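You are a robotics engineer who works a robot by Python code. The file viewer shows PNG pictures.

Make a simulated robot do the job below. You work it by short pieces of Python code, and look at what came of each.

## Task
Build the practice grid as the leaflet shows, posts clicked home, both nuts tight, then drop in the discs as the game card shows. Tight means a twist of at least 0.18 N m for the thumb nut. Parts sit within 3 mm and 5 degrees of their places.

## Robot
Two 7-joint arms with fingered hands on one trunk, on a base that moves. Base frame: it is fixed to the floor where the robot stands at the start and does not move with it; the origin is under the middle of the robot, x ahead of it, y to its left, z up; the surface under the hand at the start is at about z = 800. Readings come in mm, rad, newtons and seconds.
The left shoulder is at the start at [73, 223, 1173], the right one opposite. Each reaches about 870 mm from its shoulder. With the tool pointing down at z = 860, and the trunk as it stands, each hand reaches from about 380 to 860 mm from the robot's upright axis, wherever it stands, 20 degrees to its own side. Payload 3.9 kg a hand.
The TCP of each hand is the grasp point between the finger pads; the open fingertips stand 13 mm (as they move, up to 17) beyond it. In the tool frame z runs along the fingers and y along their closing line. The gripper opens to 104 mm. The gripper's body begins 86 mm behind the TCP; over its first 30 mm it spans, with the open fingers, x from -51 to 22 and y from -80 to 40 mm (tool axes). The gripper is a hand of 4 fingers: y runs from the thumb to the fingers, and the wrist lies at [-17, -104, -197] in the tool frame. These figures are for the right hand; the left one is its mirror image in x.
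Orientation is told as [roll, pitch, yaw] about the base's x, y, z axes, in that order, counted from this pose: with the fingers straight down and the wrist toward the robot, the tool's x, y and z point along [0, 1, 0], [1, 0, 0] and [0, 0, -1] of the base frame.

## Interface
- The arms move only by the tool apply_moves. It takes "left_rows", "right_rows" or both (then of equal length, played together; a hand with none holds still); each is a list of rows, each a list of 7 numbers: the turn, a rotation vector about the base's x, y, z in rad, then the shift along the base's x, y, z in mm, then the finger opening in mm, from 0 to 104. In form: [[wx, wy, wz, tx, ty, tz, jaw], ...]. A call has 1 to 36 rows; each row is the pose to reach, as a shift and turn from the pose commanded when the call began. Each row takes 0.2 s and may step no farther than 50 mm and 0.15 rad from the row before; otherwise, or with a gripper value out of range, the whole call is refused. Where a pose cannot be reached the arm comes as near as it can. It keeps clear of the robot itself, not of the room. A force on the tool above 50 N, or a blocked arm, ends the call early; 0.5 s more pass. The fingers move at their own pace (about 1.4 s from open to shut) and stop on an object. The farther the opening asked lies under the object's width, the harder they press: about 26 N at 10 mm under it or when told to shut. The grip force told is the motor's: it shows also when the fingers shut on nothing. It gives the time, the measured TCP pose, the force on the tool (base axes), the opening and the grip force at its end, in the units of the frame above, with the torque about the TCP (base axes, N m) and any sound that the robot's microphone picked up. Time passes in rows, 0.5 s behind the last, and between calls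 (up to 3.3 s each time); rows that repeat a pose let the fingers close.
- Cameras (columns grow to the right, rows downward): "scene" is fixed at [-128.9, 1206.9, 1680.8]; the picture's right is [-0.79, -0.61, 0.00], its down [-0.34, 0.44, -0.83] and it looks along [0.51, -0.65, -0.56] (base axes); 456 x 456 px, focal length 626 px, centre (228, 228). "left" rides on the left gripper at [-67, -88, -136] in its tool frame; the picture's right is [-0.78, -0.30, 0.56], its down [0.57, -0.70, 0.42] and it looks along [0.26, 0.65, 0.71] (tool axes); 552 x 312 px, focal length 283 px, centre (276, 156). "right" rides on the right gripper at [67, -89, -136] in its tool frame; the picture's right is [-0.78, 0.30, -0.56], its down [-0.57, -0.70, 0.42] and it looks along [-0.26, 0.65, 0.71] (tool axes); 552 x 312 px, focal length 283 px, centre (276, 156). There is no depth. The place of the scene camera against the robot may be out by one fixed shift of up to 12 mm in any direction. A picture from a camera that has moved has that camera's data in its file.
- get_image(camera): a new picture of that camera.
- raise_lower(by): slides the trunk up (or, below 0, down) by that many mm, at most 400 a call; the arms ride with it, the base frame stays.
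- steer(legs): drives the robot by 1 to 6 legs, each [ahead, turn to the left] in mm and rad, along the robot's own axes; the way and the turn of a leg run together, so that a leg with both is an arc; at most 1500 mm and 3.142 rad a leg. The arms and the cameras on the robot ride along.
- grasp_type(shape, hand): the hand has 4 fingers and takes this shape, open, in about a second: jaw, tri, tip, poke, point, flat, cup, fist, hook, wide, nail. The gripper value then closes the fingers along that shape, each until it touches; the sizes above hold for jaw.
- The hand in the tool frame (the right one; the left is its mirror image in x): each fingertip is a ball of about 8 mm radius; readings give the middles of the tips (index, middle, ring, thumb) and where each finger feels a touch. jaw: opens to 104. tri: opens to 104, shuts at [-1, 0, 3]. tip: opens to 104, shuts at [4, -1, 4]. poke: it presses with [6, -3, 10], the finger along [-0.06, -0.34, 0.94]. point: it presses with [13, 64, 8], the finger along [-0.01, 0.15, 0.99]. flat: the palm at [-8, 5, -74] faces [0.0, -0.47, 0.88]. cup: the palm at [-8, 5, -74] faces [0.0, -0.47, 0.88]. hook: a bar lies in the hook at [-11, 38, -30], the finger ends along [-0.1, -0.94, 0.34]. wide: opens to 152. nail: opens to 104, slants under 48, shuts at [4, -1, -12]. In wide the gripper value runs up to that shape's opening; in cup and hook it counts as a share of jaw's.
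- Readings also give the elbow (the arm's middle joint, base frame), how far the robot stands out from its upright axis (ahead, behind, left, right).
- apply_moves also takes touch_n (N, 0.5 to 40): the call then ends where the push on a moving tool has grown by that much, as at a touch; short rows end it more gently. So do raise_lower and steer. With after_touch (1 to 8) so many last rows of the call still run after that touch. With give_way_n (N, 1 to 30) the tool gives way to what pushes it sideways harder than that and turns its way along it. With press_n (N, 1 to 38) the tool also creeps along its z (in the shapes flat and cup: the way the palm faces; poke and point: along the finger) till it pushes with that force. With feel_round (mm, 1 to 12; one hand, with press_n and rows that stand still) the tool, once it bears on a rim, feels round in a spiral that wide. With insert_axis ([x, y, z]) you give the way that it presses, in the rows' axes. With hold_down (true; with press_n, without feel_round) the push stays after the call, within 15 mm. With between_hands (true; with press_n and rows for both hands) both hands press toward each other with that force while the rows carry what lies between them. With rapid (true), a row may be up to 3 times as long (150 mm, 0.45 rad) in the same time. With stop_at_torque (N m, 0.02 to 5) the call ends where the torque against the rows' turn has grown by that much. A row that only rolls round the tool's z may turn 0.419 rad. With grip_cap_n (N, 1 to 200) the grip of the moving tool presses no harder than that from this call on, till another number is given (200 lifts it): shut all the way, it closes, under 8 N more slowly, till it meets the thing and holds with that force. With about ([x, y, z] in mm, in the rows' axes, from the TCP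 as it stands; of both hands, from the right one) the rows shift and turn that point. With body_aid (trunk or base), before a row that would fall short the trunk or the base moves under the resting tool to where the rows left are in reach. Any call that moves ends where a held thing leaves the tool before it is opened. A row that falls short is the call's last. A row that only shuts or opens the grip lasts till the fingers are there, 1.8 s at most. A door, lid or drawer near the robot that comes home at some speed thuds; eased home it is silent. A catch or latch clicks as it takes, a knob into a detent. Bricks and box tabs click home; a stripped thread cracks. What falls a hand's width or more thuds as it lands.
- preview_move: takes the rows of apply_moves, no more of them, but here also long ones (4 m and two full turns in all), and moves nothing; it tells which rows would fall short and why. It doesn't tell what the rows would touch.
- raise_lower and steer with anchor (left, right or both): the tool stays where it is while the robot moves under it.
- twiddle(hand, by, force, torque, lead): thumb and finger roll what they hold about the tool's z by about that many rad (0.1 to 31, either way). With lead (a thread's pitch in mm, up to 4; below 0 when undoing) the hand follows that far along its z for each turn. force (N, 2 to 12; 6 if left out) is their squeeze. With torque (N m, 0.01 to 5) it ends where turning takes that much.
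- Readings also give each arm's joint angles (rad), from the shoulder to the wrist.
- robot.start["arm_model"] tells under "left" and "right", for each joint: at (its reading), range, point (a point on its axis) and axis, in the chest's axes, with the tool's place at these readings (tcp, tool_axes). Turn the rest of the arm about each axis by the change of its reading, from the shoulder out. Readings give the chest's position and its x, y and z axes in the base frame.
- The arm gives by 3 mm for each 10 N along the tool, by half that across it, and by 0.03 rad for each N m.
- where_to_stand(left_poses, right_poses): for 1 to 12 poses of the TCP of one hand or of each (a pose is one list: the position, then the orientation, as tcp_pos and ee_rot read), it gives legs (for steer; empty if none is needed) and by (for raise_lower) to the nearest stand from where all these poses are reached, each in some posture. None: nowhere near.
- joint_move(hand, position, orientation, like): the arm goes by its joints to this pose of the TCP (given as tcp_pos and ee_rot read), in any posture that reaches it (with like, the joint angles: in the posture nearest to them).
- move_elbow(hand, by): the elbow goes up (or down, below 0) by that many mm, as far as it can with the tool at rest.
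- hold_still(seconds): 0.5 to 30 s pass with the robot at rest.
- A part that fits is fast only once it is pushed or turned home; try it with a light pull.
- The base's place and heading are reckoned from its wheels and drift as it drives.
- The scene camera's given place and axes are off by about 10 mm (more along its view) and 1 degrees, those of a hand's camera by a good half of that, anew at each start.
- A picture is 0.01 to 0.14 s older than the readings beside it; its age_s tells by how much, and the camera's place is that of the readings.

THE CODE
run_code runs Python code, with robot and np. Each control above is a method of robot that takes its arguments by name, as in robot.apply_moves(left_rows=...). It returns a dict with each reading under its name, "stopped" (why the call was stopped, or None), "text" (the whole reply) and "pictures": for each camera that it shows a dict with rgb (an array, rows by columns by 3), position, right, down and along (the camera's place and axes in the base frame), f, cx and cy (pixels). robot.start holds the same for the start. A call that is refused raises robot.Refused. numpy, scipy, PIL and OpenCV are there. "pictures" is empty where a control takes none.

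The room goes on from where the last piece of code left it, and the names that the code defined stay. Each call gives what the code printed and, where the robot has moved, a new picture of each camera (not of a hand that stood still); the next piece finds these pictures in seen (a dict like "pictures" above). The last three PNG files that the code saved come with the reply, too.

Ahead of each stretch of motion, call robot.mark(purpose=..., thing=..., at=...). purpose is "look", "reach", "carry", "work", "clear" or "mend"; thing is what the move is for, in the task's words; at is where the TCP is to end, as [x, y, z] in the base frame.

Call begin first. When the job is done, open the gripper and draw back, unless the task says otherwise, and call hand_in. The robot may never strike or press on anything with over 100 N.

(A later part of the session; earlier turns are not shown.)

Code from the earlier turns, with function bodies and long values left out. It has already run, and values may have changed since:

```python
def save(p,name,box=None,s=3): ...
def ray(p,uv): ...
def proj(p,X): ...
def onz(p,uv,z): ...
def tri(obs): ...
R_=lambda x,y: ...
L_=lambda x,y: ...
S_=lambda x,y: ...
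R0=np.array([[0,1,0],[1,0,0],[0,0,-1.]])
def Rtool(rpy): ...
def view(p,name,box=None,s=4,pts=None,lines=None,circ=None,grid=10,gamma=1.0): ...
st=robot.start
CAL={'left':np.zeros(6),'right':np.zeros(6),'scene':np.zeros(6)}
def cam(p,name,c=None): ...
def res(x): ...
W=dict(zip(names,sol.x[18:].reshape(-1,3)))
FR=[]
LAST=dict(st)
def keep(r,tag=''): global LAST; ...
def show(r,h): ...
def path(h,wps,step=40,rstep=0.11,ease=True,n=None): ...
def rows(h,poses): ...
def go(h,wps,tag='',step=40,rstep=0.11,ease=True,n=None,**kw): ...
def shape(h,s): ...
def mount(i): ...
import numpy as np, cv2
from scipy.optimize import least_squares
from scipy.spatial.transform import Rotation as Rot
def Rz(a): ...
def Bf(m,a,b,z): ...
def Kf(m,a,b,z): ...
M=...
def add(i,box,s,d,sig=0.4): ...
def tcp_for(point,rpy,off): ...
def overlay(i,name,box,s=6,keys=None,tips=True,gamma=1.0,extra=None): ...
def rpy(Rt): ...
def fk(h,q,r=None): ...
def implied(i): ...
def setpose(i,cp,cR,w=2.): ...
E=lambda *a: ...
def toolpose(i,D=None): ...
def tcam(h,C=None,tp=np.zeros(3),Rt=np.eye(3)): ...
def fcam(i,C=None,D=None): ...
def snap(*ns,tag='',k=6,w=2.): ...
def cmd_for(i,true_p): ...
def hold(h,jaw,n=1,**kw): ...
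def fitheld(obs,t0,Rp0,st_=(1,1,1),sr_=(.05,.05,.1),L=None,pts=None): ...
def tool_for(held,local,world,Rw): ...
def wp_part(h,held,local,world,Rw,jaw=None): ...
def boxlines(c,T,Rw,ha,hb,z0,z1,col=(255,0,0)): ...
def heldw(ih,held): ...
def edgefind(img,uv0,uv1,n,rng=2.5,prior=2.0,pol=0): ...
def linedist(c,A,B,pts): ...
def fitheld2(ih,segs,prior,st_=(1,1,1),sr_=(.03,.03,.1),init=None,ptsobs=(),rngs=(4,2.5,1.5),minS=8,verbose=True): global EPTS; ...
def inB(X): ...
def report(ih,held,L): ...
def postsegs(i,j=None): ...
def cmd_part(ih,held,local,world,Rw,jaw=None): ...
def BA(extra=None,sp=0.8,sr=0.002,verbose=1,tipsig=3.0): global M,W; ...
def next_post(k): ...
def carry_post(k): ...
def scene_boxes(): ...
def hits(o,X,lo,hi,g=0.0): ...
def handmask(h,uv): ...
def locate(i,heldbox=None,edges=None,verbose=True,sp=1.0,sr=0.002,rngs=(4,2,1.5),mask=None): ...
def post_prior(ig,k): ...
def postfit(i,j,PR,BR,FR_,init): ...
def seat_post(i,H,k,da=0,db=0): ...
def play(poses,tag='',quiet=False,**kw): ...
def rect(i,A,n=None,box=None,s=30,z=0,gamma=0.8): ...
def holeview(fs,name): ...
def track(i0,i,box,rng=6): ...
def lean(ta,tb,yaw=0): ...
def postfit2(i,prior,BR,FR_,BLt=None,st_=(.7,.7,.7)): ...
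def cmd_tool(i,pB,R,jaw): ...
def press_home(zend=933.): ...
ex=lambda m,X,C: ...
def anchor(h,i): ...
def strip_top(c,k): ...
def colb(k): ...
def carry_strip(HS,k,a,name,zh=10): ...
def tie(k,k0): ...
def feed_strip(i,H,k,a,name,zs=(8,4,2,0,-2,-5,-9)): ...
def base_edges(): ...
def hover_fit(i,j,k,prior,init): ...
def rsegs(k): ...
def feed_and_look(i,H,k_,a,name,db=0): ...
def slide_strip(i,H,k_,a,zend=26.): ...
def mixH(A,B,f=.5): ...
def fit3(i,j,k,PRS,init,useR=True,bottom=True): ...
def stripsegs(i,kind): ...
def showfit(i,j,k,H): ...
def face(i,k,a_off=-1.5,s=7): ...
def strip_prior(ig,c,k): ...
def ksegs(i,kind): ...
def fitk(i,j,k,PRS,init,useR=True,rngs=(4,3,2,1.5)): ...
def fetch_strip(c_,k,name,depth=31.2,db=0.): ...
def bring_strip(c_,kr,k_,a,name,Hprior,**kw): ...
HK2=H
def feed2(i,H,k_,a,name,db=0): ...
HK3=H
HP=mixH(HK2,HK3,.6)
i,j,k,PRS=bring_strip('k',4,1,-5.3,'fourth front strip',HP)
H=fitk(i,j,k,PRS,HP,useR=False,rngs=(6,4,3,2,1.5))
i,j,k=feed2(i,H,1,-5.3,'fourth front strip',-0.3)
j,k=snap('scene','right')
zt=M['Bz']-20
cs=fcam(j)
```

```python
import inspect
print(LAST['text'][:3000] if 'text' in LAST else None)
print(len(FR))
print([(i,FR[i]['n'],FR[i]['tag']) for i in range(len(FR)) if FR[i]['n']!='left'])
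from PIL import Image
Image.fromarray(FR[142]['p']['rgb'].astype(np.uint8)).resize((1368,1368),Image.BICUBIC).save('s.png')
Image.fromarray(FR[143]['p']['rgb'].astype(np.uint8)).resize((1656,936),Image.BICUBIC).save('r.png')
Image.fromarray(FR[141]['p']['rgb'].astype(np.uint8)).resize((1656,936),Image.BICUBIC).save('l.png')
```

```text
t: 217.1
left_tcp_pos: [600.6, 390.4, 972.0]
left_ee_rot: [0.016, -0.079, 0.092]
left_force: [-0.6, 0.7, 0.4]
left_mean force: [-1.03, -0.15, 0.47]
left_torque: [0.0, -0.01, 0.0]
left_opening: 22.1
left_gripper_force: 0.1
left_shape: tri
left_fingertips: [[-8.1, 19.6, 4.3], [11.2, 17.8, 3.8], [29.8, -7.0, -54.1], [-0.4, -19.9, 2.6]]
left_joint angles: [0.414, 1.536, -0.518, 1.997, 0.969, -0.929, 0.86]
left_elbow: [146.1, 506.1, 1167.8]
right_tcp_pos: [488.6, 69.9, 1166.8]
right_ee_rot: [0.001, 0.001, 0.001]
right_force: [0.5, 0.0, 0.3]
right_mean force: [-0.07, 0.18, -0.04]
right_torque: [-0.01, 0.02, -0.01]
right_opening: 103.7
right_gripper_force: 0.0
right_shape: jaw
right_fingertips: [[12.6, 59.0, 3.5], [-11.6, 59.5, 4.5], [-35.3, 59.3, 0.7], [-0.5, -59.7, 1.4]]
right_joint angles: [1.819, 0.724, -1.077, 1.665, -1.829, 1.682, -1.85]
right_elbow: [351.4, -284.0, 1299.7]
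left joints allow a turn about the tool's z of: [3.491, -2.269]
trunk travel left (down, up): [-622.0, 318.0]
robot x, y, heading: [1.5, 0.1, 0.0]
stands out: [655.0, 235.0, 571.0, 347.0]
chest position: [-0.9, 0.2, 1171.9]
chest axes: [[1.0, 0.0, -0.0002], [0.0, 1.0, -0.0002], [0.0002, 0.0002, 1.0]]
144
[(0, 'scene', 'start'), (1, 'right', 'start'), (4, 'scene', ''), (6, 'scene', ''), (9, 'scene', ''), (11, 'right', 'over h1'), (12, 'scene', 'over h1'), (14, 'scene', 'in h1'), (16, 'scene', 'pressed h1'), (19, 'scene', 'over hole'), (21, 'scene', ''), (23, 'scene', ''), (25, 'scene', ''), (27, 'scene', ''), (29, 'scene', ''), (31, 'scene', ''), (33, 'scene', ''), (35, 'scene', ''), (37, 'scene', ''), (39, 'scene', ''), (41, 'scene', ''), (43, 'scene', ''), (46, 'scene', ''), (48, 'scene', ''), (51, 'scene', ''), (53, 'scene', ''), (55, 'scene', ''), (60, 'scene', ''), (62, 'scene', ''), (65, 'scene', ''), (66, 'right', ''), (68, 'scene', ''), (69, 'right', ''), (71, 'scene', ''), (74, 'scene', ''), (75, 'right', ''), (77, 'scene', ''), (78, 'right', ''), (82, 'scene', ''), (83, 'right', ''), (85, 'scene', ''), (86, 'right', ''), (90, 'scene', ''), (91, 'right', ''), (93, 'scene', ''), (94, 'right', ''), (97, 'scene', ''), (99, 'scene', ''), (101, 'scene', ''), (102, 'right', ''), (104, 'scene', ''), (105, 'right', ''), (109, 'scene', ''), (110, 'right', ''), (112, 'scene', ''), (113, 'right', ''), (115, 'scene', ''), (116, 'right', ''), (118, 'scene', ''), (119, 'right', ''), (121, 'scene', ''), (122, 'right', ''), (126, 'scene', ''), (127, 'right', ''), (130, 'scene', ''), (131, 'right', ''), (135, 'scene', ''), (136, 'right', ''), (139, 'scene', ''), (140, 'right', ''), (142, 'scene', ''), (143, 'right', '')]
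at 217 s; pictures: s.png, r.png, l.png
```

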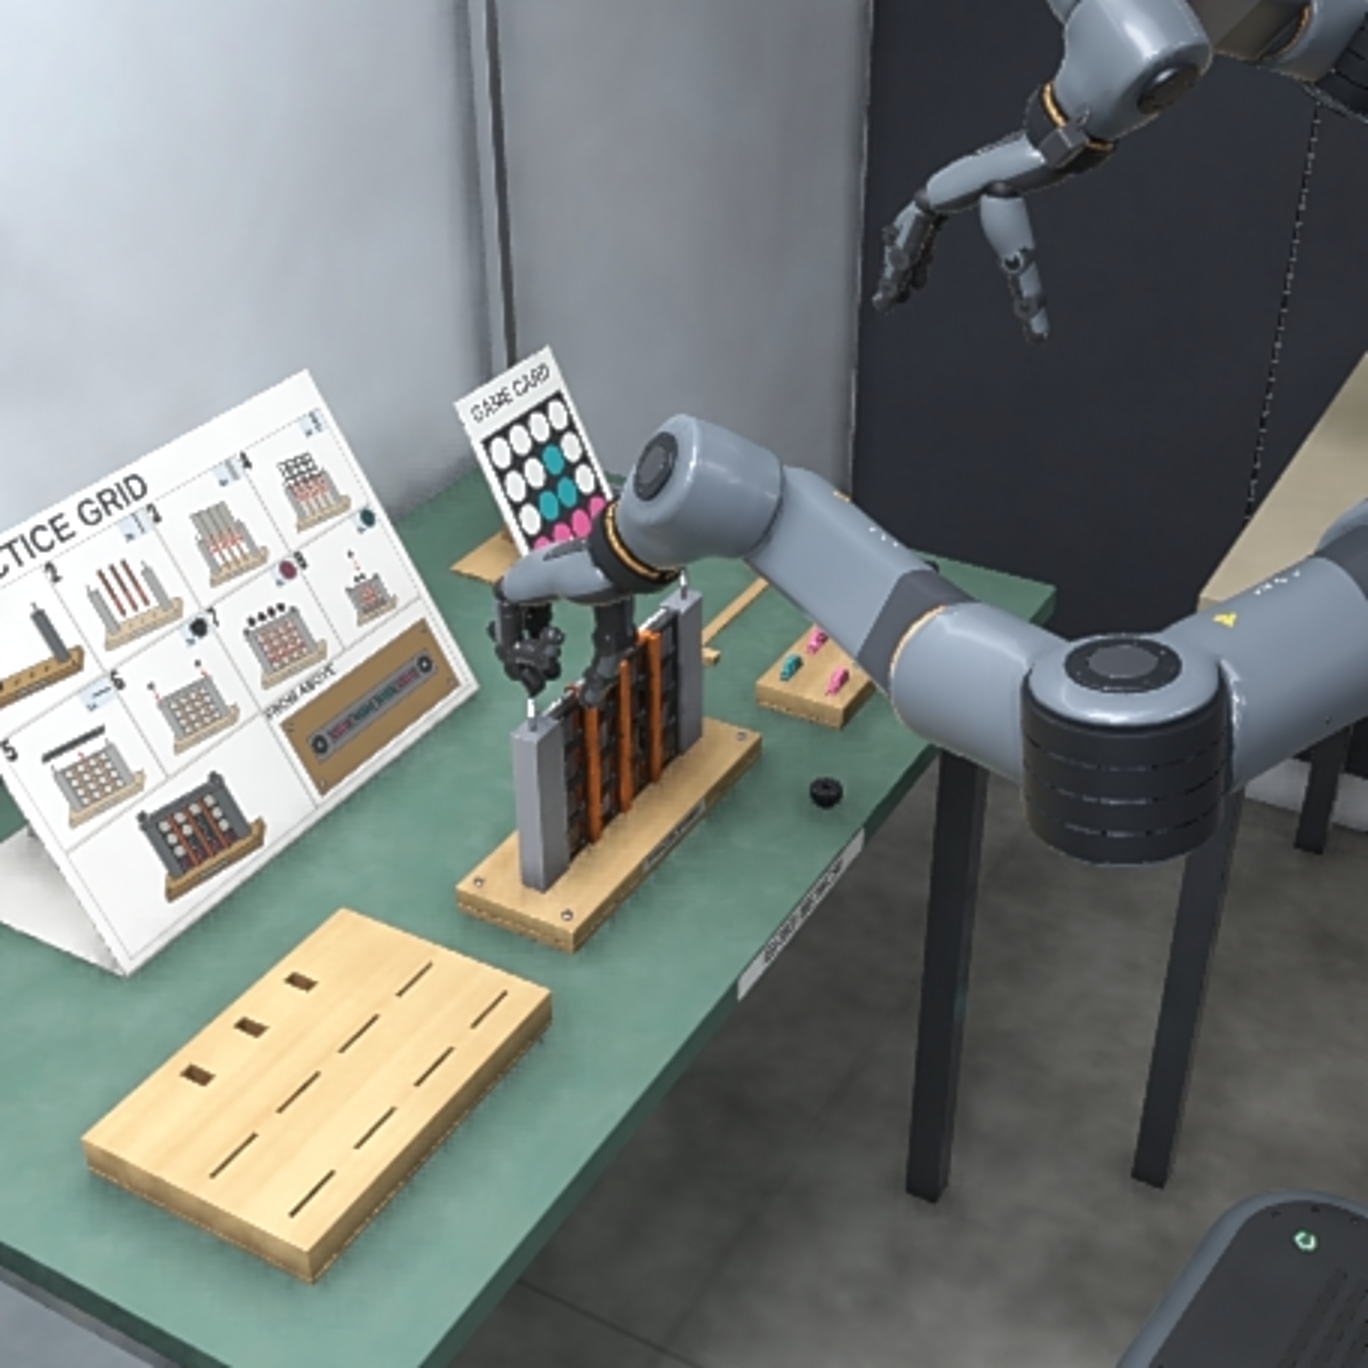

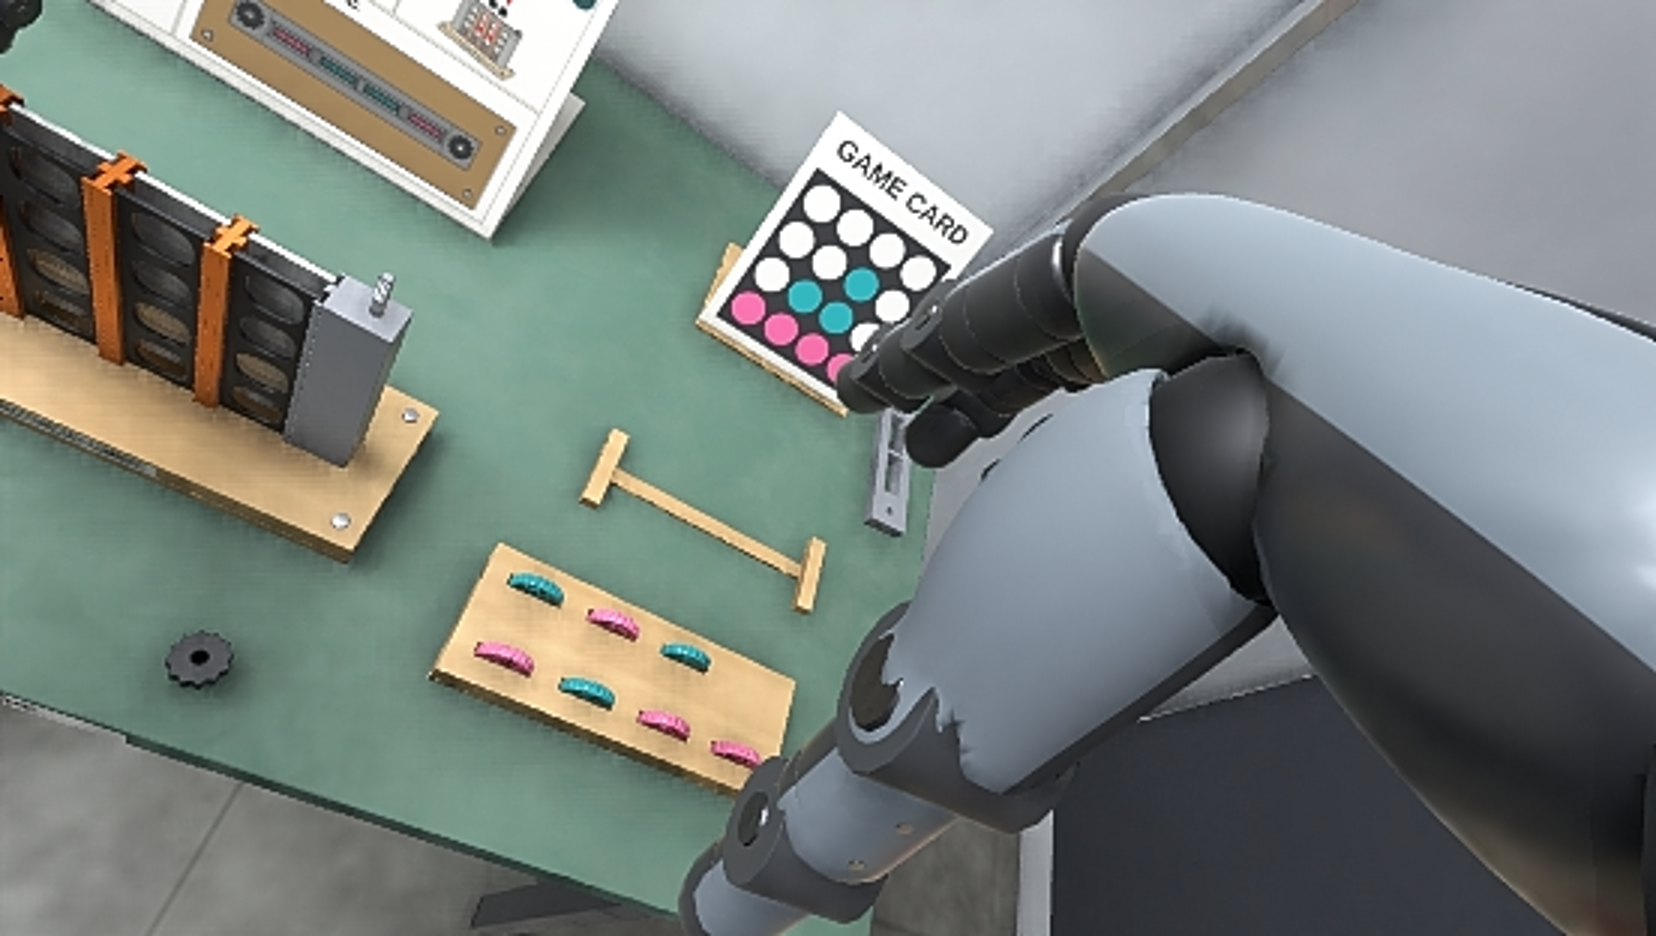

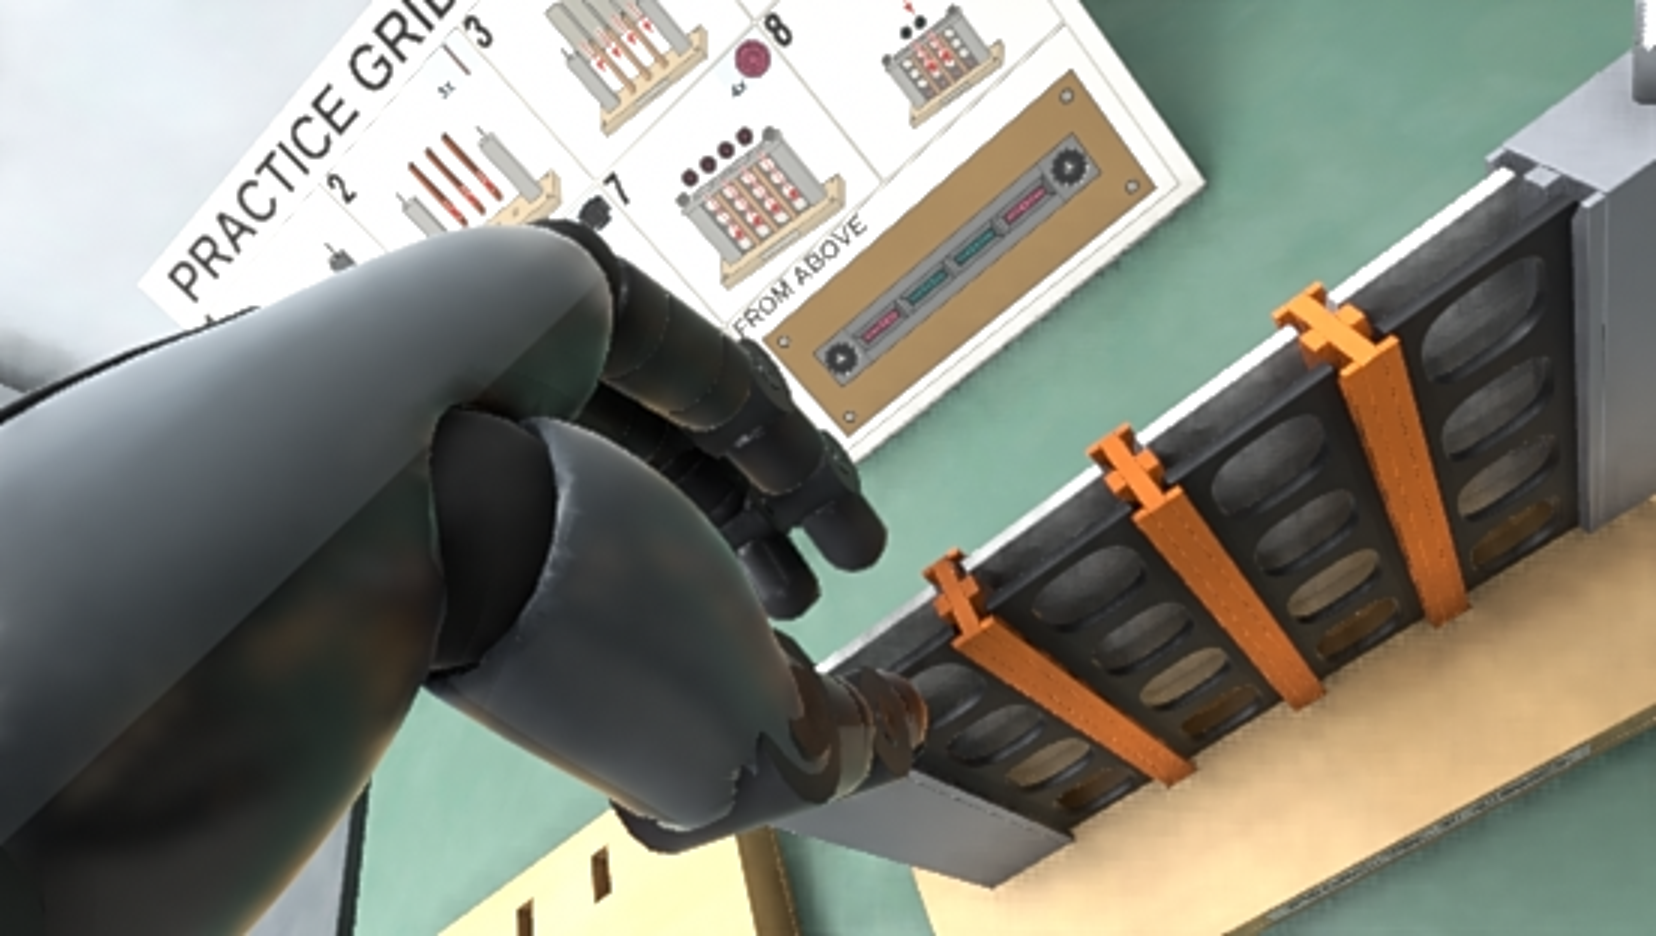

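```python
def avg(ids): 
    return np.mean([FR[i]['p']['rgb'].astype(float) for i in ids],0).astype(np.uint8)
view(FR[6]['p'],'a.png',(170,130,360,260),7)
view(FR[65]['p'],'b.png',(170,130,360,260),7)
view(avg([1,11,66,69,75,78,83,86,91,94,102,105,110,113,116,119,122,127,131,136,140,143]),'c.png',(255,115,335,195),12)
```

```text
at 217 s; pictures: a.png, b.png, c.png
```

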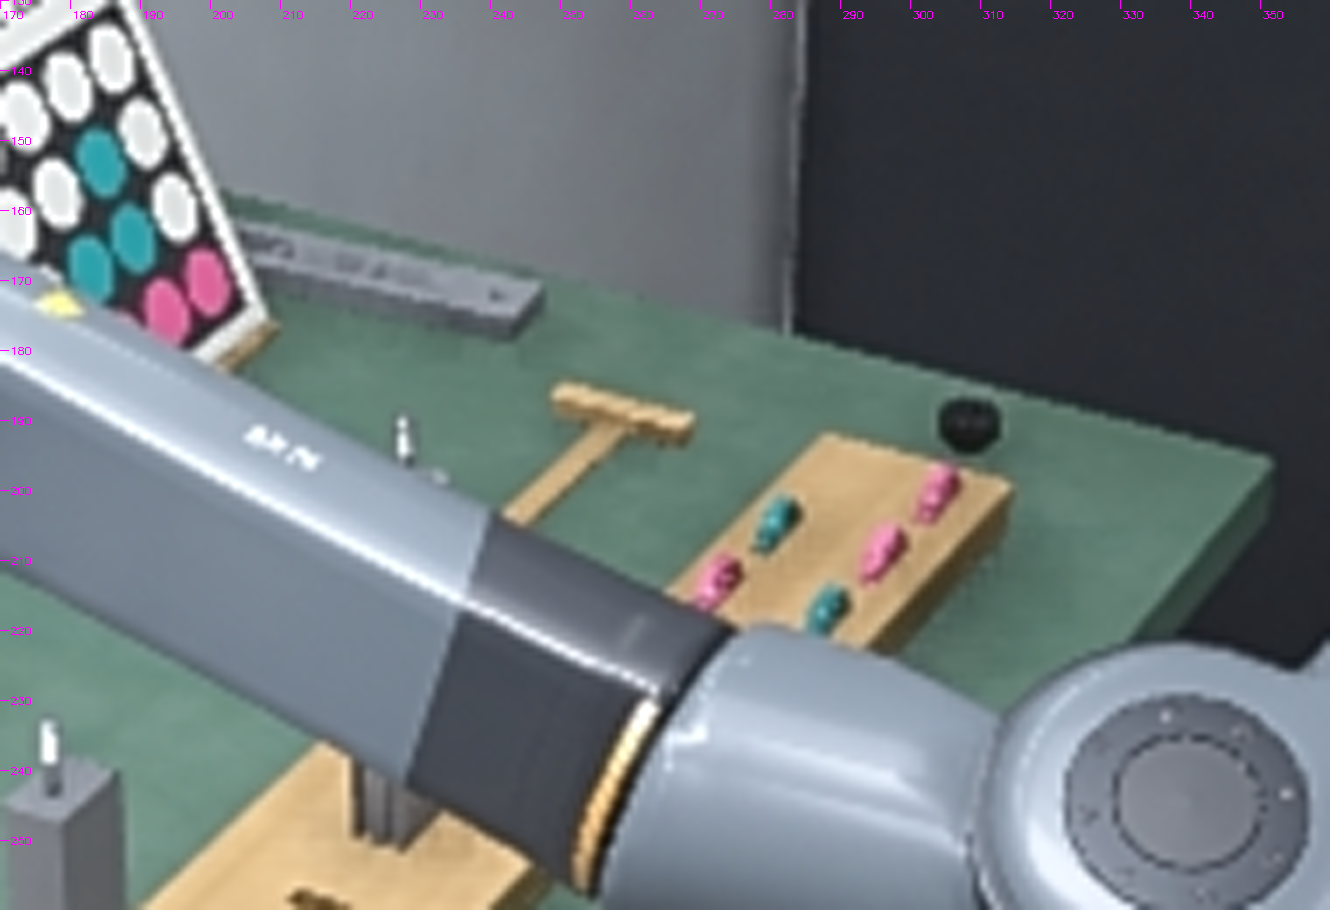

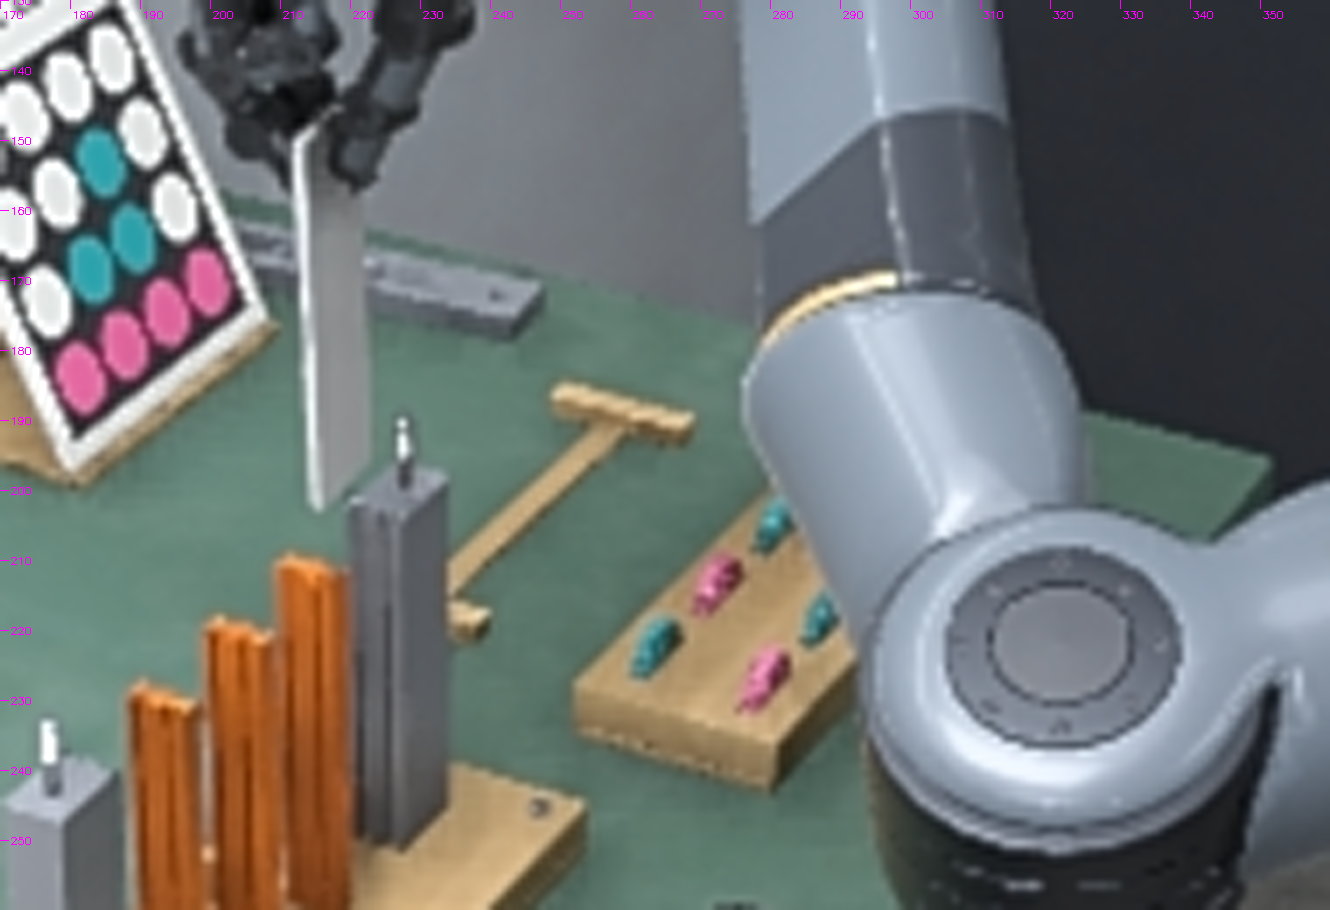

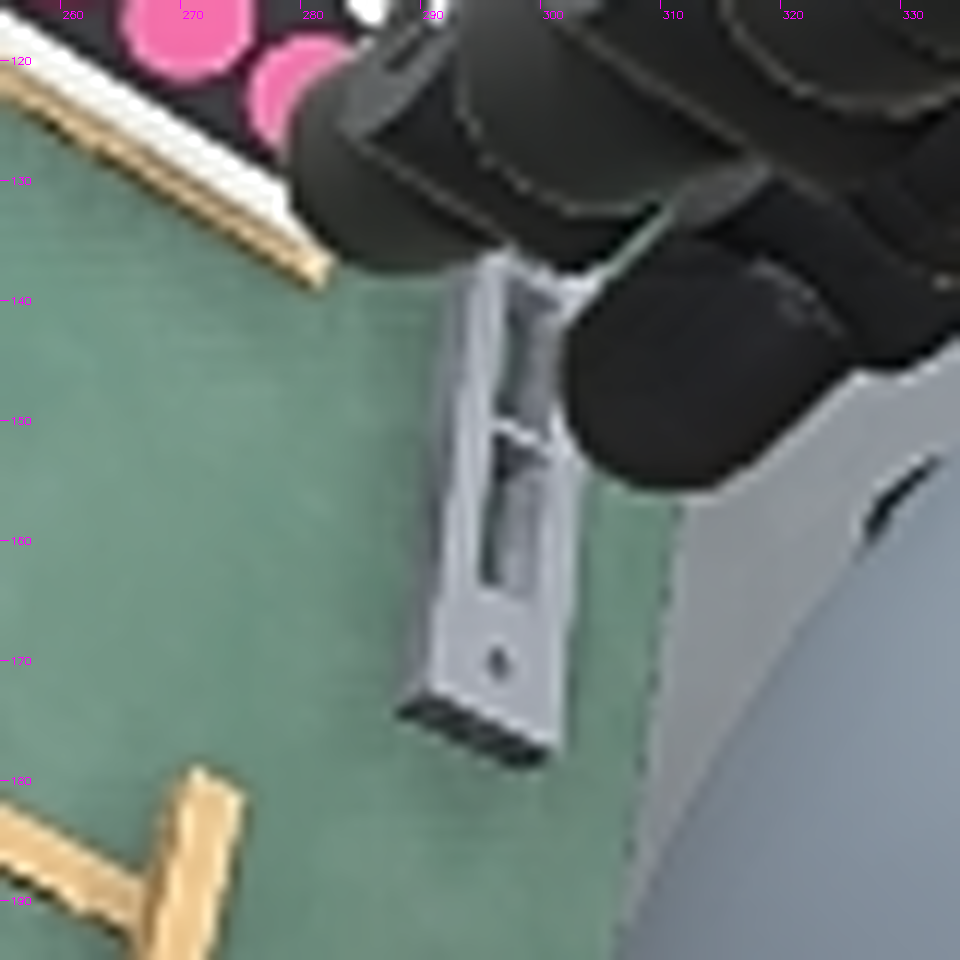

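```python
cr=fcam(1);cs=fcam(6)
R_=lambda x,y:(255+x/12,115+y/12)
S_=lambda x,y:(170+x/7,130+y/7)
for nm,a,b in [('TL',(425,685),(515,320)),('TR',(560,750),(545,286)),('BL',(392,712),(512,340)),('hole',(497,663),(497,295))]:
    print(nm,tri([(cr,R_(*a)),(cs,S_(*b))]))
for z in (812,815):
  print(z)
  for nm,a in [('TL',(425,685)),('TR',(560,750)),('hole',(497,663)),('slot start',(508,592)),('div1',(520,433)),('div2',(532,283)),('edgeL',(478,265)),('edgeR',(583,490))]:
    print(nm,onz(cr,R_(*a),z).round(1))
  for nm,a in [('TL',(515,320)),('TR',(545,286)),('hole',(497,295)),('eL',(255,260)),('eR',(240,222))]:
    print('s',nm,onz(cs,S_(*a),z).round(1))
print('BL',onz(cr,R_(392,712),802),onz(cs,S_(512,340),802))
print('nut2',onz(cs,S_(968,423),809))
print('card base corner',onz(cr,R_(322,290),802),onz(cs,S_(275,335),802))
print(CAL)
print({k:np.round(v,1) for k,v in W.items()})
```

```text
TL (array([ 821.259, -101.83 ,  812.333]), [array([-0.2,  0.5]), array([-0.3, -0.3])])
TR (array([ 831.525, -137.44 ,  809.896]), [array([-0.1,  0.3]), array([-0.2, -0.2])])
BL (array([ 821.727, -102.311,  801.326]), [array([ 0.1, -0.1]), array([0.1, 0.1])])
hole (array([ 840.789, -116.706,  810.831]), [array([-0. ,  0.1]), array([-0., -0.])])
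812
TL [ 823.1 -102.1  812. ]
TR [ 830.8 -136.4  812. ]
hole [ 839.9 -116.1  812. ]
slot start [ 858.1 -113.3  812. ]
div1 [ 898.7 -103.7  812. ]
div2 [939.7 -94.2 812. ]
edgeL [933.3 -80.3 812. ]
edgeR [ 896.6 -122.7  812. ]
s TL [ 819.9 -101.4  812. ]
s TR [ 827.9 -133.5  812. ]
s hole [ 839.3 -114.8  812. ]
s eL [941.3 -78.4 812. ]
s eR [ 969.3 -102.2  812. ]
815
TL [ 820.5 -100.7  815. ]
TR [ 828.1 -134.7  815. ]
hole [ 837.1 -114.6  815. ]
slot start [ 855.3 -111.8  815. ]
div1 [ 895.6 -102.3  815. ]
div2 [936.3 -92.8 815. ]
edgeL [930.  -78.9 815. ]
edgeR [ 893.5 -121.2  815. ]
s TL [816.5 -96.9 815. ]
s TR [ 824.5 -128.9  815. ]
s hole [ 835.8 -110.2  815. ]
s eL [937.5 -73.9 815. ]
s eR [965.5 -97.7 815. ]
BL [ 820.711 -101.957  802.   ] [ 821.462 -101.539  802.   ]
nut2 [ 625.794 -144.709  809.   ]
card base corner [906.915 -52.118 802.   ] [903.634 -45.355 802.   ]
{'left': array([-0.01 , -0.006, -0.001, -4.25 ,  2.538,  2.266]), 'right': array([-0.   ,  0.008,  0.002, -1.651,  8.363, -2.067]), 'scene': array([ 0.02 , -0.003,  0.008, 13.045,  6.933, -0.159])}
{'barnear': array([ 841.1, -116.5,  811.7]), 'baseBL': array([637.4, 471.6, 824.3]), 'baseFL': array([539.5, 456.9, 824.3]), 'baseFR': array([575.7, 183.6, 824.2]), 'cardTL': array([972.3, 110.3, 978.1]), 'cardTR': array([988.8, -37.9, 979.9]), 'drackBL': array([627.9, 122.4, 818.9]), 'drackBRt': array([653.2, -83.3, 824. ]), 'drackFL': array([547.1, 115.7, 820.4]), 'h1': array([613. , 284.6, 824.2]), 'h2': array([607.4, 327.6, 824.3]), 'h3': array([601.4, 370.4, 824.2]), 'k1a': array([529.4, 539.6, 934.4]), 'k1b': array([523.5, 574.2, 936.1]), 'k1c': array([528.1, 539.3, 830.9]), 'k1d': array([523.5, 576.5, 829.7]), 'leafBL': array([770.1, 666.5, 804.5]), 'leafBR': array([825.8, 249.5, 805.6]), 'nut': array([501.5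, 203.7, 815.4]), 'post1': array([645.1, 613.8, 950.2]), 'rackBR': array([670.9, 538.2, 825.8]), 'rackFR': array([506.9, 519.1, 831.2]), 'screwFR': array([586.6, 196.5, 826.3]), 'studL': array([594.9, 429.7, 979.1]), 'studR': array([622.2, 225.6, 979.4]), 'w1a': array([589.4, 549.2, 935.6]), 'w1b': array([584.6, 583.5, 934.3]), 'lf1': array([834.2, 446. , 867.3]), 'lf2': array([809.8, 442.8, 823.5]), 'lf3': array([832.1, 276.5, 823.8]), 'lf4': array([824.1, 428.6, 845.5]), 'lf5': array([842.6, 294.7, 844.9]), 'lf6': array([856.4, 279.8, 866.9])}
at 217 s; pictures: none, as the robot has not moved
```

```python
P1=[941,-96,812,0,0,1.766]
print(robot.where_to_stand(right_poses=[P1]))
print(robot.where_to_stand(right_poses=[P1,[941,-96,1000,0,0,1.766],[609,328,965,0,0,0.134],[609,328,1010,0,0,0.134]]))
print(robot.where_to_stand(right_poses=[P1,[609,328,965,0,0,0.134],[626,-145,810,0,0,0.134],[600,425,975,0,0,0.134]]))
for z in (200,250,300,350):
    print(z,[onz(cs,uv,z).round(0)[:2].tolist() for uv in [(378,455),(395,425),(410,403),(425,397),(440,398),(455,403),(435,413)]])
print('leg',onz(cs,(308,399),0),onz(cs,(385,394),0),onz(cs,(437,283),0))
view(FR[6]['p'],'a.png',None,3,grid=20)
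import json
print(robot.start['arm_model']['right'])
```

```text
{'stopped': None, 'text': 'legs: [[0.0, 0.321], [474.3, 0.0], [0.0, -0.321]]\nby: 0.0', 'legs': [[0.0, 0.321], [474.3, 0.0], [0.0, -0.321]], 'by': 0.0, 'pictures': {}}
{'stopped': None, 'text': 'legs: [[0.0, 0.197], [382.4, 0.0], [0.0, 0.065]]\nby: 0.0', 'legs': [[0.0, 0.197], [382.4, 0.0], [0.0, 0.065]], 'by': 0.0, 'pictures': {}}
{'stopped': None, 'text': 'legs: [[0.0, 0.38], [403.9, 0.0], [0.0, 0.143]]\nby: 0.0', 'legs': [[0.0, 0.38], [403.9, 0.0], [0.0, 0.143]], 'by': 0.0, 'pictures': {}}
200 [[224.0, 70.0], [232.0, -55.0], [232.0, -158.0], [205.0, -208.0], [168.0, -232.0], [124.0, -241.0], [157.0, -167.0]]
250 [[212.0, 108.0], [219.0, -12.0], [219.0, -112.0], [194.0, -160.0], [157.0, -183.0], [115.0, -192.0], [147.0, -121.0]]
300 [[200.0, 146.0], [207.0, 31.0], [206.0, -66.0], [182.0, -113.0], [147.0, -135.0], [106.0, -143.0], [137.0, -75.0]]
350 [[187.0, 185.0], [194.0, 73.0], [194.0, -20.0], [170.0, -65.0], [136.0, -86.0], [97.0, -94.0], [127.0, -28.0]]
leg [ 569.787 -145.869    0.   ] [ 368.458 -327.97     0.   ] [  469.758 -1040.181     0.   ]
{'at': [1.81916, 0.72658, -1.08001, 1.66766, -1.82841, 1.68023, -1.84795], 'range': [[-1.15192, 2.96706], [-0.40143, 2.56563], [-2.56563, 2.56563], [0.03491, 2.51327], [-2.86234, 2.86234], [-2.00713, 2.00713], [-3.00197, 3.00197]], 'point': [[69.8, -153.7, 0.1], [89.7, -215.7, 24.5], [166.3, -244.2, 53.7], [352.0, -283.2, 130.2], [395.3, -186.0, 168.4], [383.1, 52.4, 191.0], [416.2, 52.4, 147.1]], 'axis': [[0.0, -0.9554, 0.2954], [0.246, -0.2863, -0.926], [0.8824, -0.3292, 0.3362], [-0.406, -0.1716, 0.8976], [0.1514, 0.956, 0.2512], [-0.7681, 0.2737, -0.5789], [0.6019, 0.0003, -0.7986]], 'slides': [False, False, False, False, False, False, False], 'tcp': [487.6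, 69.3, -5.6], 'tool_axes': [[-0.0001, 1.0, 0.0002], [1.0, 0.0001, 0.0001], [0.0001, 0.0002, -1.0]]}
at 217 s; pictures: scene, a.png
```

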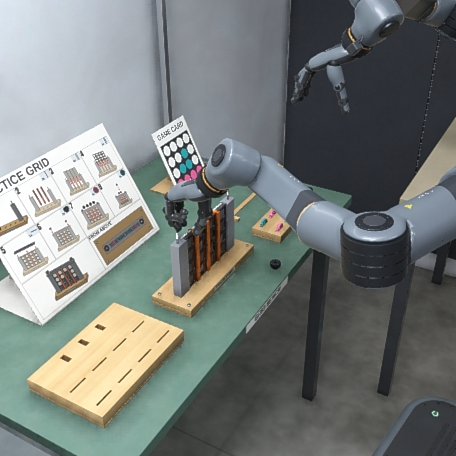

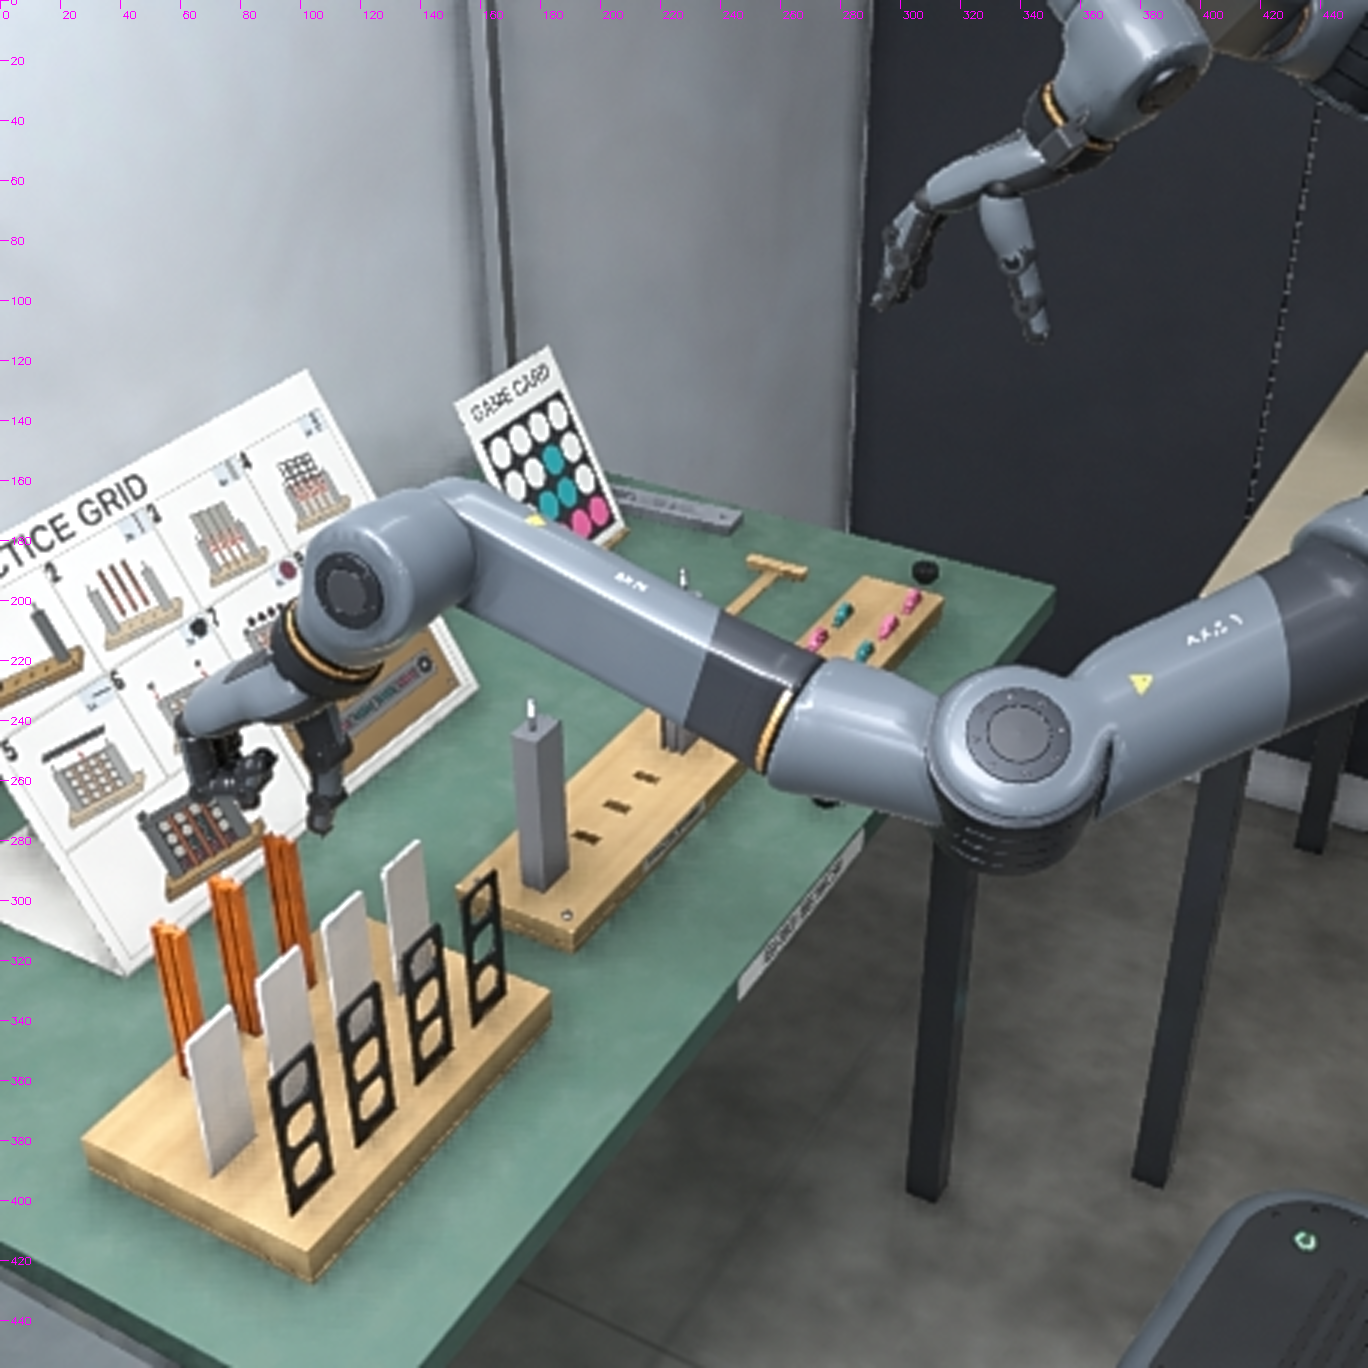

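```python
def arc(L,th,s=(0,0,0)):
    d=np.array([L*np.sin(th)/th,L*(1-np.cos(th))/th]) if abs(th)>1e-6 else np.array([L,0])
    c,sn=np.cos(s[2]),np.sin(s[2]);return (s[0]+c*d[0]-sn*d[1],s[1]+sn*d[0]+c*d[1],s[2]+th)
def torob(st,p,r):
    q=Rz(-st[2])@(np.array(p,float)-[st[0],st[1],0]);return q,Rot.from_rotvec([0,0,-st[2]])*Rot.from_euler('xyz',r)
S1=arc(290,0.5);S2=arc(-145,-0.25,S1);print(S1,S2)
def prev(h,ps):
    r=robot.preview_move(**{h+'_rows':rows(h,[(p,R,60) for p,R in ps])});print(r['text'])
ps=[torob(S1,(900,-110,1050),(0,0,1.766)),torob(S1,(915,-101,814),(0,0,1.766)),torob(S1,(900,-110,1030),(0,0,1.766)),
    torob(S2,(609,305,1030),(0,0,0.134)),torob(S2,(609,305,960),(0,0,0.134)),torob(S2,(609,305,1030),(0,0,0.134)),torob(S2,(626,-145,812),(0,0,0.134)),torob(S2,(623,226,1000),(0,0,0.134)),torob(S2,(565,90,830),(0,0,0.134)),torob(S2,(600,393,1000),(0,0,0.134)),torob(S2,(585,-60,830),(0,0,0.134))]
print([p.round() for p,R in ps])
prev('right',ps)
ps=[(np.array([561,500,1005.]),Rot.from_euler('xyz',(0,0,-0.15))),torob(S2,(480,300,1030),(0,0,0.0)),torob(S2,(501,203,812),(0,0,0.0)),torob(S2,(595,430,1000),(0,0,0.134))]
prev('left',ps)
```

```text
(np.float64(278.06681239043775), np.float64(71.0021141035838), 0.5) (np.float64(143.4942963676233), np.float64(18.030795407826034), 0.25)
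[array([ 459., -457., 1050.]), array([ 476., -456.,  814.]), array([ 459., -457., 1030.]), array([ 522.,  163., 1030.]), array([522., 163., 960.]), array([ 522.,  163., 1030.]), array([ 427., -277.,  812.]), array([ 516.,   83., 1000.]), array([426., -35., 830.]), array([ 535.,  250., 1000.]), array([ 408., -185.,  830.])]
right hand would fall short: row 1, 2, 3, 4, 10 (row 1: joint 7 at its end (1 is at the shoulder); short by 281.0 mm and 0.663 rad; another posture of the arm reaches the last pose; with body_aid the robot looks for a place from which the rows are in reach)
right fingertips at the last pose, as now bent (base frame): [[468.0, -179.0, 827.0], [466.0, -202.0, 826.0], [463.0, -226.0, 830.0], [348.0, -177.0, 829.0]]
left hand would fall short: row 2, 3, 4 (row 2: joint 1, 4 at its end (1 is at the shoulder); short by 98.0 mm and 0.017 rad; another posture of the arm reaches the last pose; with body_aid the robot looks for a place from which the rows are in reach)
left fingertips at the last pose, as now bent (base frame): [[555.0, 276.0, 997.0], [556.0, 295.0, 997.0], [534.0, 317.0, 1055.0], [517.0, 288.0, 998.0]]
at 217 s; pictures: scene
```

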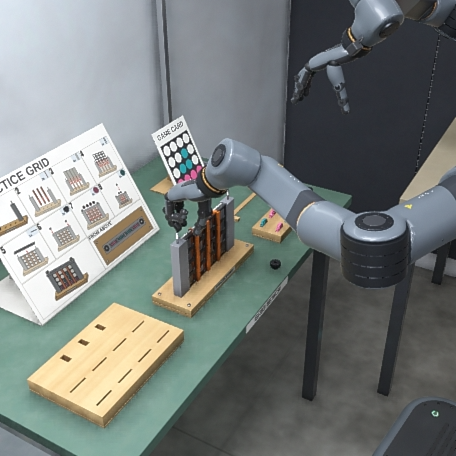

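```python
def ik(h,p,R,q0,chest=np.array([0,0,1172.]),w=0.02):
    rg=np.array(st['arm_model'][h]['range']);Rt=R.as_matrix()@R0
    def f(q):
        a,b=fk(h,q);return np.r_[(a+chest-p)/100,Rot.from_matrix(b@Rt.T).as_rotvec()*2,w*(q-q0)]
    s=least_squares(f,np.clip(q0,rg[:,0]+1e-3,rg[:,1]-1e-3),bounds=(rg[:,0],rg[:,1]));return s.x,np.linalg.norm(s.fun[:6])
def joints(h,q):
    am=st['arm_model'][h];T=np.eye(4);out=[]
    for k in range(7):
        ax=np.array(am['axis'][k]);ax/=np.linalg.norm(ax);pt=np.array(am['point'][k]);out.append(T[:3,:3]@pt+T[:3,3]+[0,0,1172])
        Rk=Rot.from_rotvec(ax*(q[k]-am['at'][k])).as_matrix();Tk=np.eye(4);Tk[:3,:3]=Rk;Tk[:3,3]=pt-Rk@pt;T=T@Tk
    return np.array(out)
rng=np.random.default_rng(0)
def sols(h,p,R,n=25,chest=np.array([0,0,1172.])):
    rg=np.array(st['arm_model'][h]['range']);o=[]
    for i in range(n):
        q,e=ik(h,p,R,rng.uniform(rg[:,0],rg[:,1]),chest,w=0.002)
        if e<0.02:o.append(np.r_[q,joints(h,q)[3]])
    return sorted(o,key=lambda x:(x[5]>0,x[9]))
np.set_printoptions(precision=2,suppress=True,linewidth=200)
p,R=torob(S1,(915,-101,814),(0,0,1.766))
for s in sols('right',p,R,40): print(s)
```

```text
[   0.18    0.67    0.34    1.51    1.25   -1.81   -1.34  147.58 -407.94  960.6 ]
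[   0.13    0.81    0.23    1.52    1.41   -1.68   -1.31  132.52 -435.88  983.41]
[   0.13    0.81    0.23    1.52    1.42   -1.68   -1.31  132.29 -436.37  983.9 ]
[   0.09    1.11   -0.03    1.52    1.73   -1.43   -1.31  119.55 -480.98 1046.55]
[   1.16    0.14    1.7     1.22   -0.67   -2.01   -2.34  352.82 -238.59 1064.1 ]
[   1.16    0.14    1.7     1.22   -0.67   -2.01   -2.34  352.83 -238.59 1064.1 ]
[   0.13    1.27   -0.2     1.51    1.91   -1.29   -1.35  122.92 -496.04 1085.52]
[   1.54    0.41    2.39    1.13   -1.42   -1.63   -2.53  374.95 -275.02 1177.88]
[   0.68    1.58   -1.07    1.48    2.41   -1.02   -1.56  161.65 -501.6  1183.84]
[   0.35    0.43    0.82    1.2    -2.47    2.01    1.28  192.45 -356.87  942.67]
[   0.24    0.62    0.55    1.15   -2.12    1.86    1.4   163.49 -398.69  958.7 ]
[   0.17    0.8     0.31    1.12   -1.82    1.7     1.46  144.46 -433.5   984.75]
[   0.15    0.92    0.14    1.11   -1.63    1.59    1.47  136.21 -453.73 1006.97]
[   0.14    1.05   -0.04    1.12   -1.44    1.49    1.47  131.65 -471.   1032.22]
[   0.14    1.06   -0.06    1.12   -1.41    1.47    1.47  131.36 -472.85 1035.42]
[   1.23    0.13    2.02    1.52    2.16    1.98    0.38  358.1  -230.85 1075.43]
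[   0.37    1.46   -0.85    1.19   -0.74    1.14    1.31  145.29 -502.66 1133.56]
[   0.75    1.56   -1.45    1.26   -0.44    1.03    1.17  165.17 -500.73 1177.87]
[   1.22    1.56   -2.09    1.31   -0.17    0.96    1.01  189.2  -490.69 1213.78]
[   1.66    0.51    2.57    1.53    1.53    1.5     0.23  370.87 -289.03 1216.36]
[   1.66    0.51    2.57    1.53    1.53    1.5     0.23  370.87 -289.03 1216.37]
[   1.54    1.48   -2.57    1.35    0.1     0.93    0.84  215.   -475.16 1241.27]
[   1.54    1.48   -2.57    1.35    0.1     0.93    0.84  215.   -475.16 1241.27]
at 217 s; pictures: none, as the robot has not moved
```

```python
EE=lambda *a:Rot.from_euler('xyz',a)
tail=[torob(S1,(900,-110,1050),(0,0,1.766)),torob(S1,(915,-101,814),(0,0,1.766)),torob(S1,(900,-110,1030),(0,0,1.766)),(np.array([600,-200,1050.]),EE(0,0,0.5)),
    torob(S2,(609,305,1030),(0,0,0.134)),torob(S2,(609,305,960),(0,0,0.134)),torob(S2,(609,305,1030),(0,0,0.134))]
for via in [[((600,-200,1050),0.3)],[((600,-150,1060),0.7)],[((620,-300,1060),0.0)],[((560,-100,1040),0.9)],[((640,-100,1080),0.3),((560,-380,1050),0.8)]]:
    print(via);prev('right',[(np.array(p,float),EE(0,0,y)) for p,y in via]+tail)
q0=np.array(LAST['right_joint angles'])
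p,R=tail[0]
q1,e=ik('right',p,R,np.array([0.6,1.5,-0.9,1.4,-0.7,1.1,1.2]));print(q1,e,joints('right',q1)[3])
for s in np.linspace(0,1,9):
    a,b=fk('right',q0+s*(q1-q0));print((a+[0,0,1172]).round(),b[:,2].round(2),joints('right',q0+s*(q1-q0))[3].round())
```

```text
[((600, -200, 1050), 0.3)]
right hand would fall short: row 2, 3, 4, 5 (row 2: joint 7 at its end (1 is at the shoulder); short by 261.0 mm and 0.855 rad; another posture of the arm reaches the last pose; with body_aid the robot looks for a place from which the rows are in reach)
right fingertips at the last pose, as now bent (base frame): [[581.0, 169.0, 1027.0], [580.0, 146.0, 1026.0], [577.0, 122.0, 1030.0], [462.0, 171.0, 1029.0]]
[((600, -150, 1060), 0.7)]
right hand would fall short: row 1, 2, 3, 4, 5 (row 1: joint 7 at its end (1 is at the shoulder); short by 35.0 mm and 0.105 rad; another posture of the arm reaches the last pose; with body_aid the robot looks for a place from which the rows are in reach)
right fingertips at the last pose, as now bent (base frame): [[581.0, 169.0, 1027.0], [580.0, 146.0, 1026.0], [577.0, 122.0, 1030.0], [462.0, 171.0, 1029.0]]
[((620, -300, 1060), 0.0)]
right hand would fall short: row 2, 3, 4, 5 (row 2: joint 7 at its end (1 is at the shoulder); short by 192.0 mm and 1.065 rad; another posture of the arm reaches the last pose; with body_aid the robot looks for a place from which the rows are in reach)
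right fingertips at the last pose, as now bent (base frame): [[581.0, 169.0, 1027.0], [580.0, 146.0, 1026.0], [577.0, 122.0, 1030.0], [462.0, 171.0, 1029.0]]
[((560, -100, 1040), 0.9)]
right hand would fall short: row 1, 2, 3, 4, 5 (row 1: joint 7 at its end (1 is at the shoulder); short by 37.0 mm and 0.157 rad; another posture of the arm reaches the last pose; with body_aid the robot looks for a place from which the rows are in reach)
right fingertips at the last pose, as now bent (base frame): [[581.0, 169.0, 1027.0], [580.0, 146.0, 1026.0], [577.0, 122.0, 1030.0], [462.0, 171.0, 1029.0]]
[((640, -100, 1080), 0.3), ((560, -380, 1050), 0.8)]
right hand would fall short: row 2, 3, 4, 5, 6 (row 2: joint 7 at its end (1 is at the shoulder); short by 202.0 mm and 0.349 rad; another posture of the arm reaches the last pose; with body_aid the robot looks for a place from which the rows are in reach)
right fingertips at the last pose, as now bent (base frame): [[581.0, 169.0, 1027.0], [580.0, 146.0, 1026.0], [577.0, 122.0, 1030.0], [462.0, 171.0, 1029.0]]
[ 0.62  1.9  -0.88  1.42 -0.55  1.39  1.51] 8.711711624556714e-05 [ 105.01 -498.93 1261.54]
[ 487.   70. 1167.] [-0.  0. -1.] [ 352. -283. 1302.]
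[ 515.   26. 1148.] [-0.13  0.38 -0.92] [ 345. -333. 1272.]
[ 544.  -30. 1128.] [-0.04  0.66 -0.75] [ 325. -380. 1245.]
[ 567. -100. 1105.] [ 0.21  0.75 -0.63] [ 295. -421. 1224.]
[ 575. -182. 1079.] [ 0.47  0.64 -0.61] [ 258. -454. 1212.]
[ 564. -266. 1054.] [ 0.59  0.39 -0.71] [ 217. -479. 1209.]
[ 535. -344. 1038.] [ 0.51  0.14 -0.85] [ 175. -495. 1218.]
[ 496. -408. 1036.] [ 0.28 -0.01 -0.96] [ 137. -502. 1235.]
[ 459. -457. 1050.] [ 0.  0. -1.] [ 105. -499. 1262.]
at 217 s; pictures: scene
```

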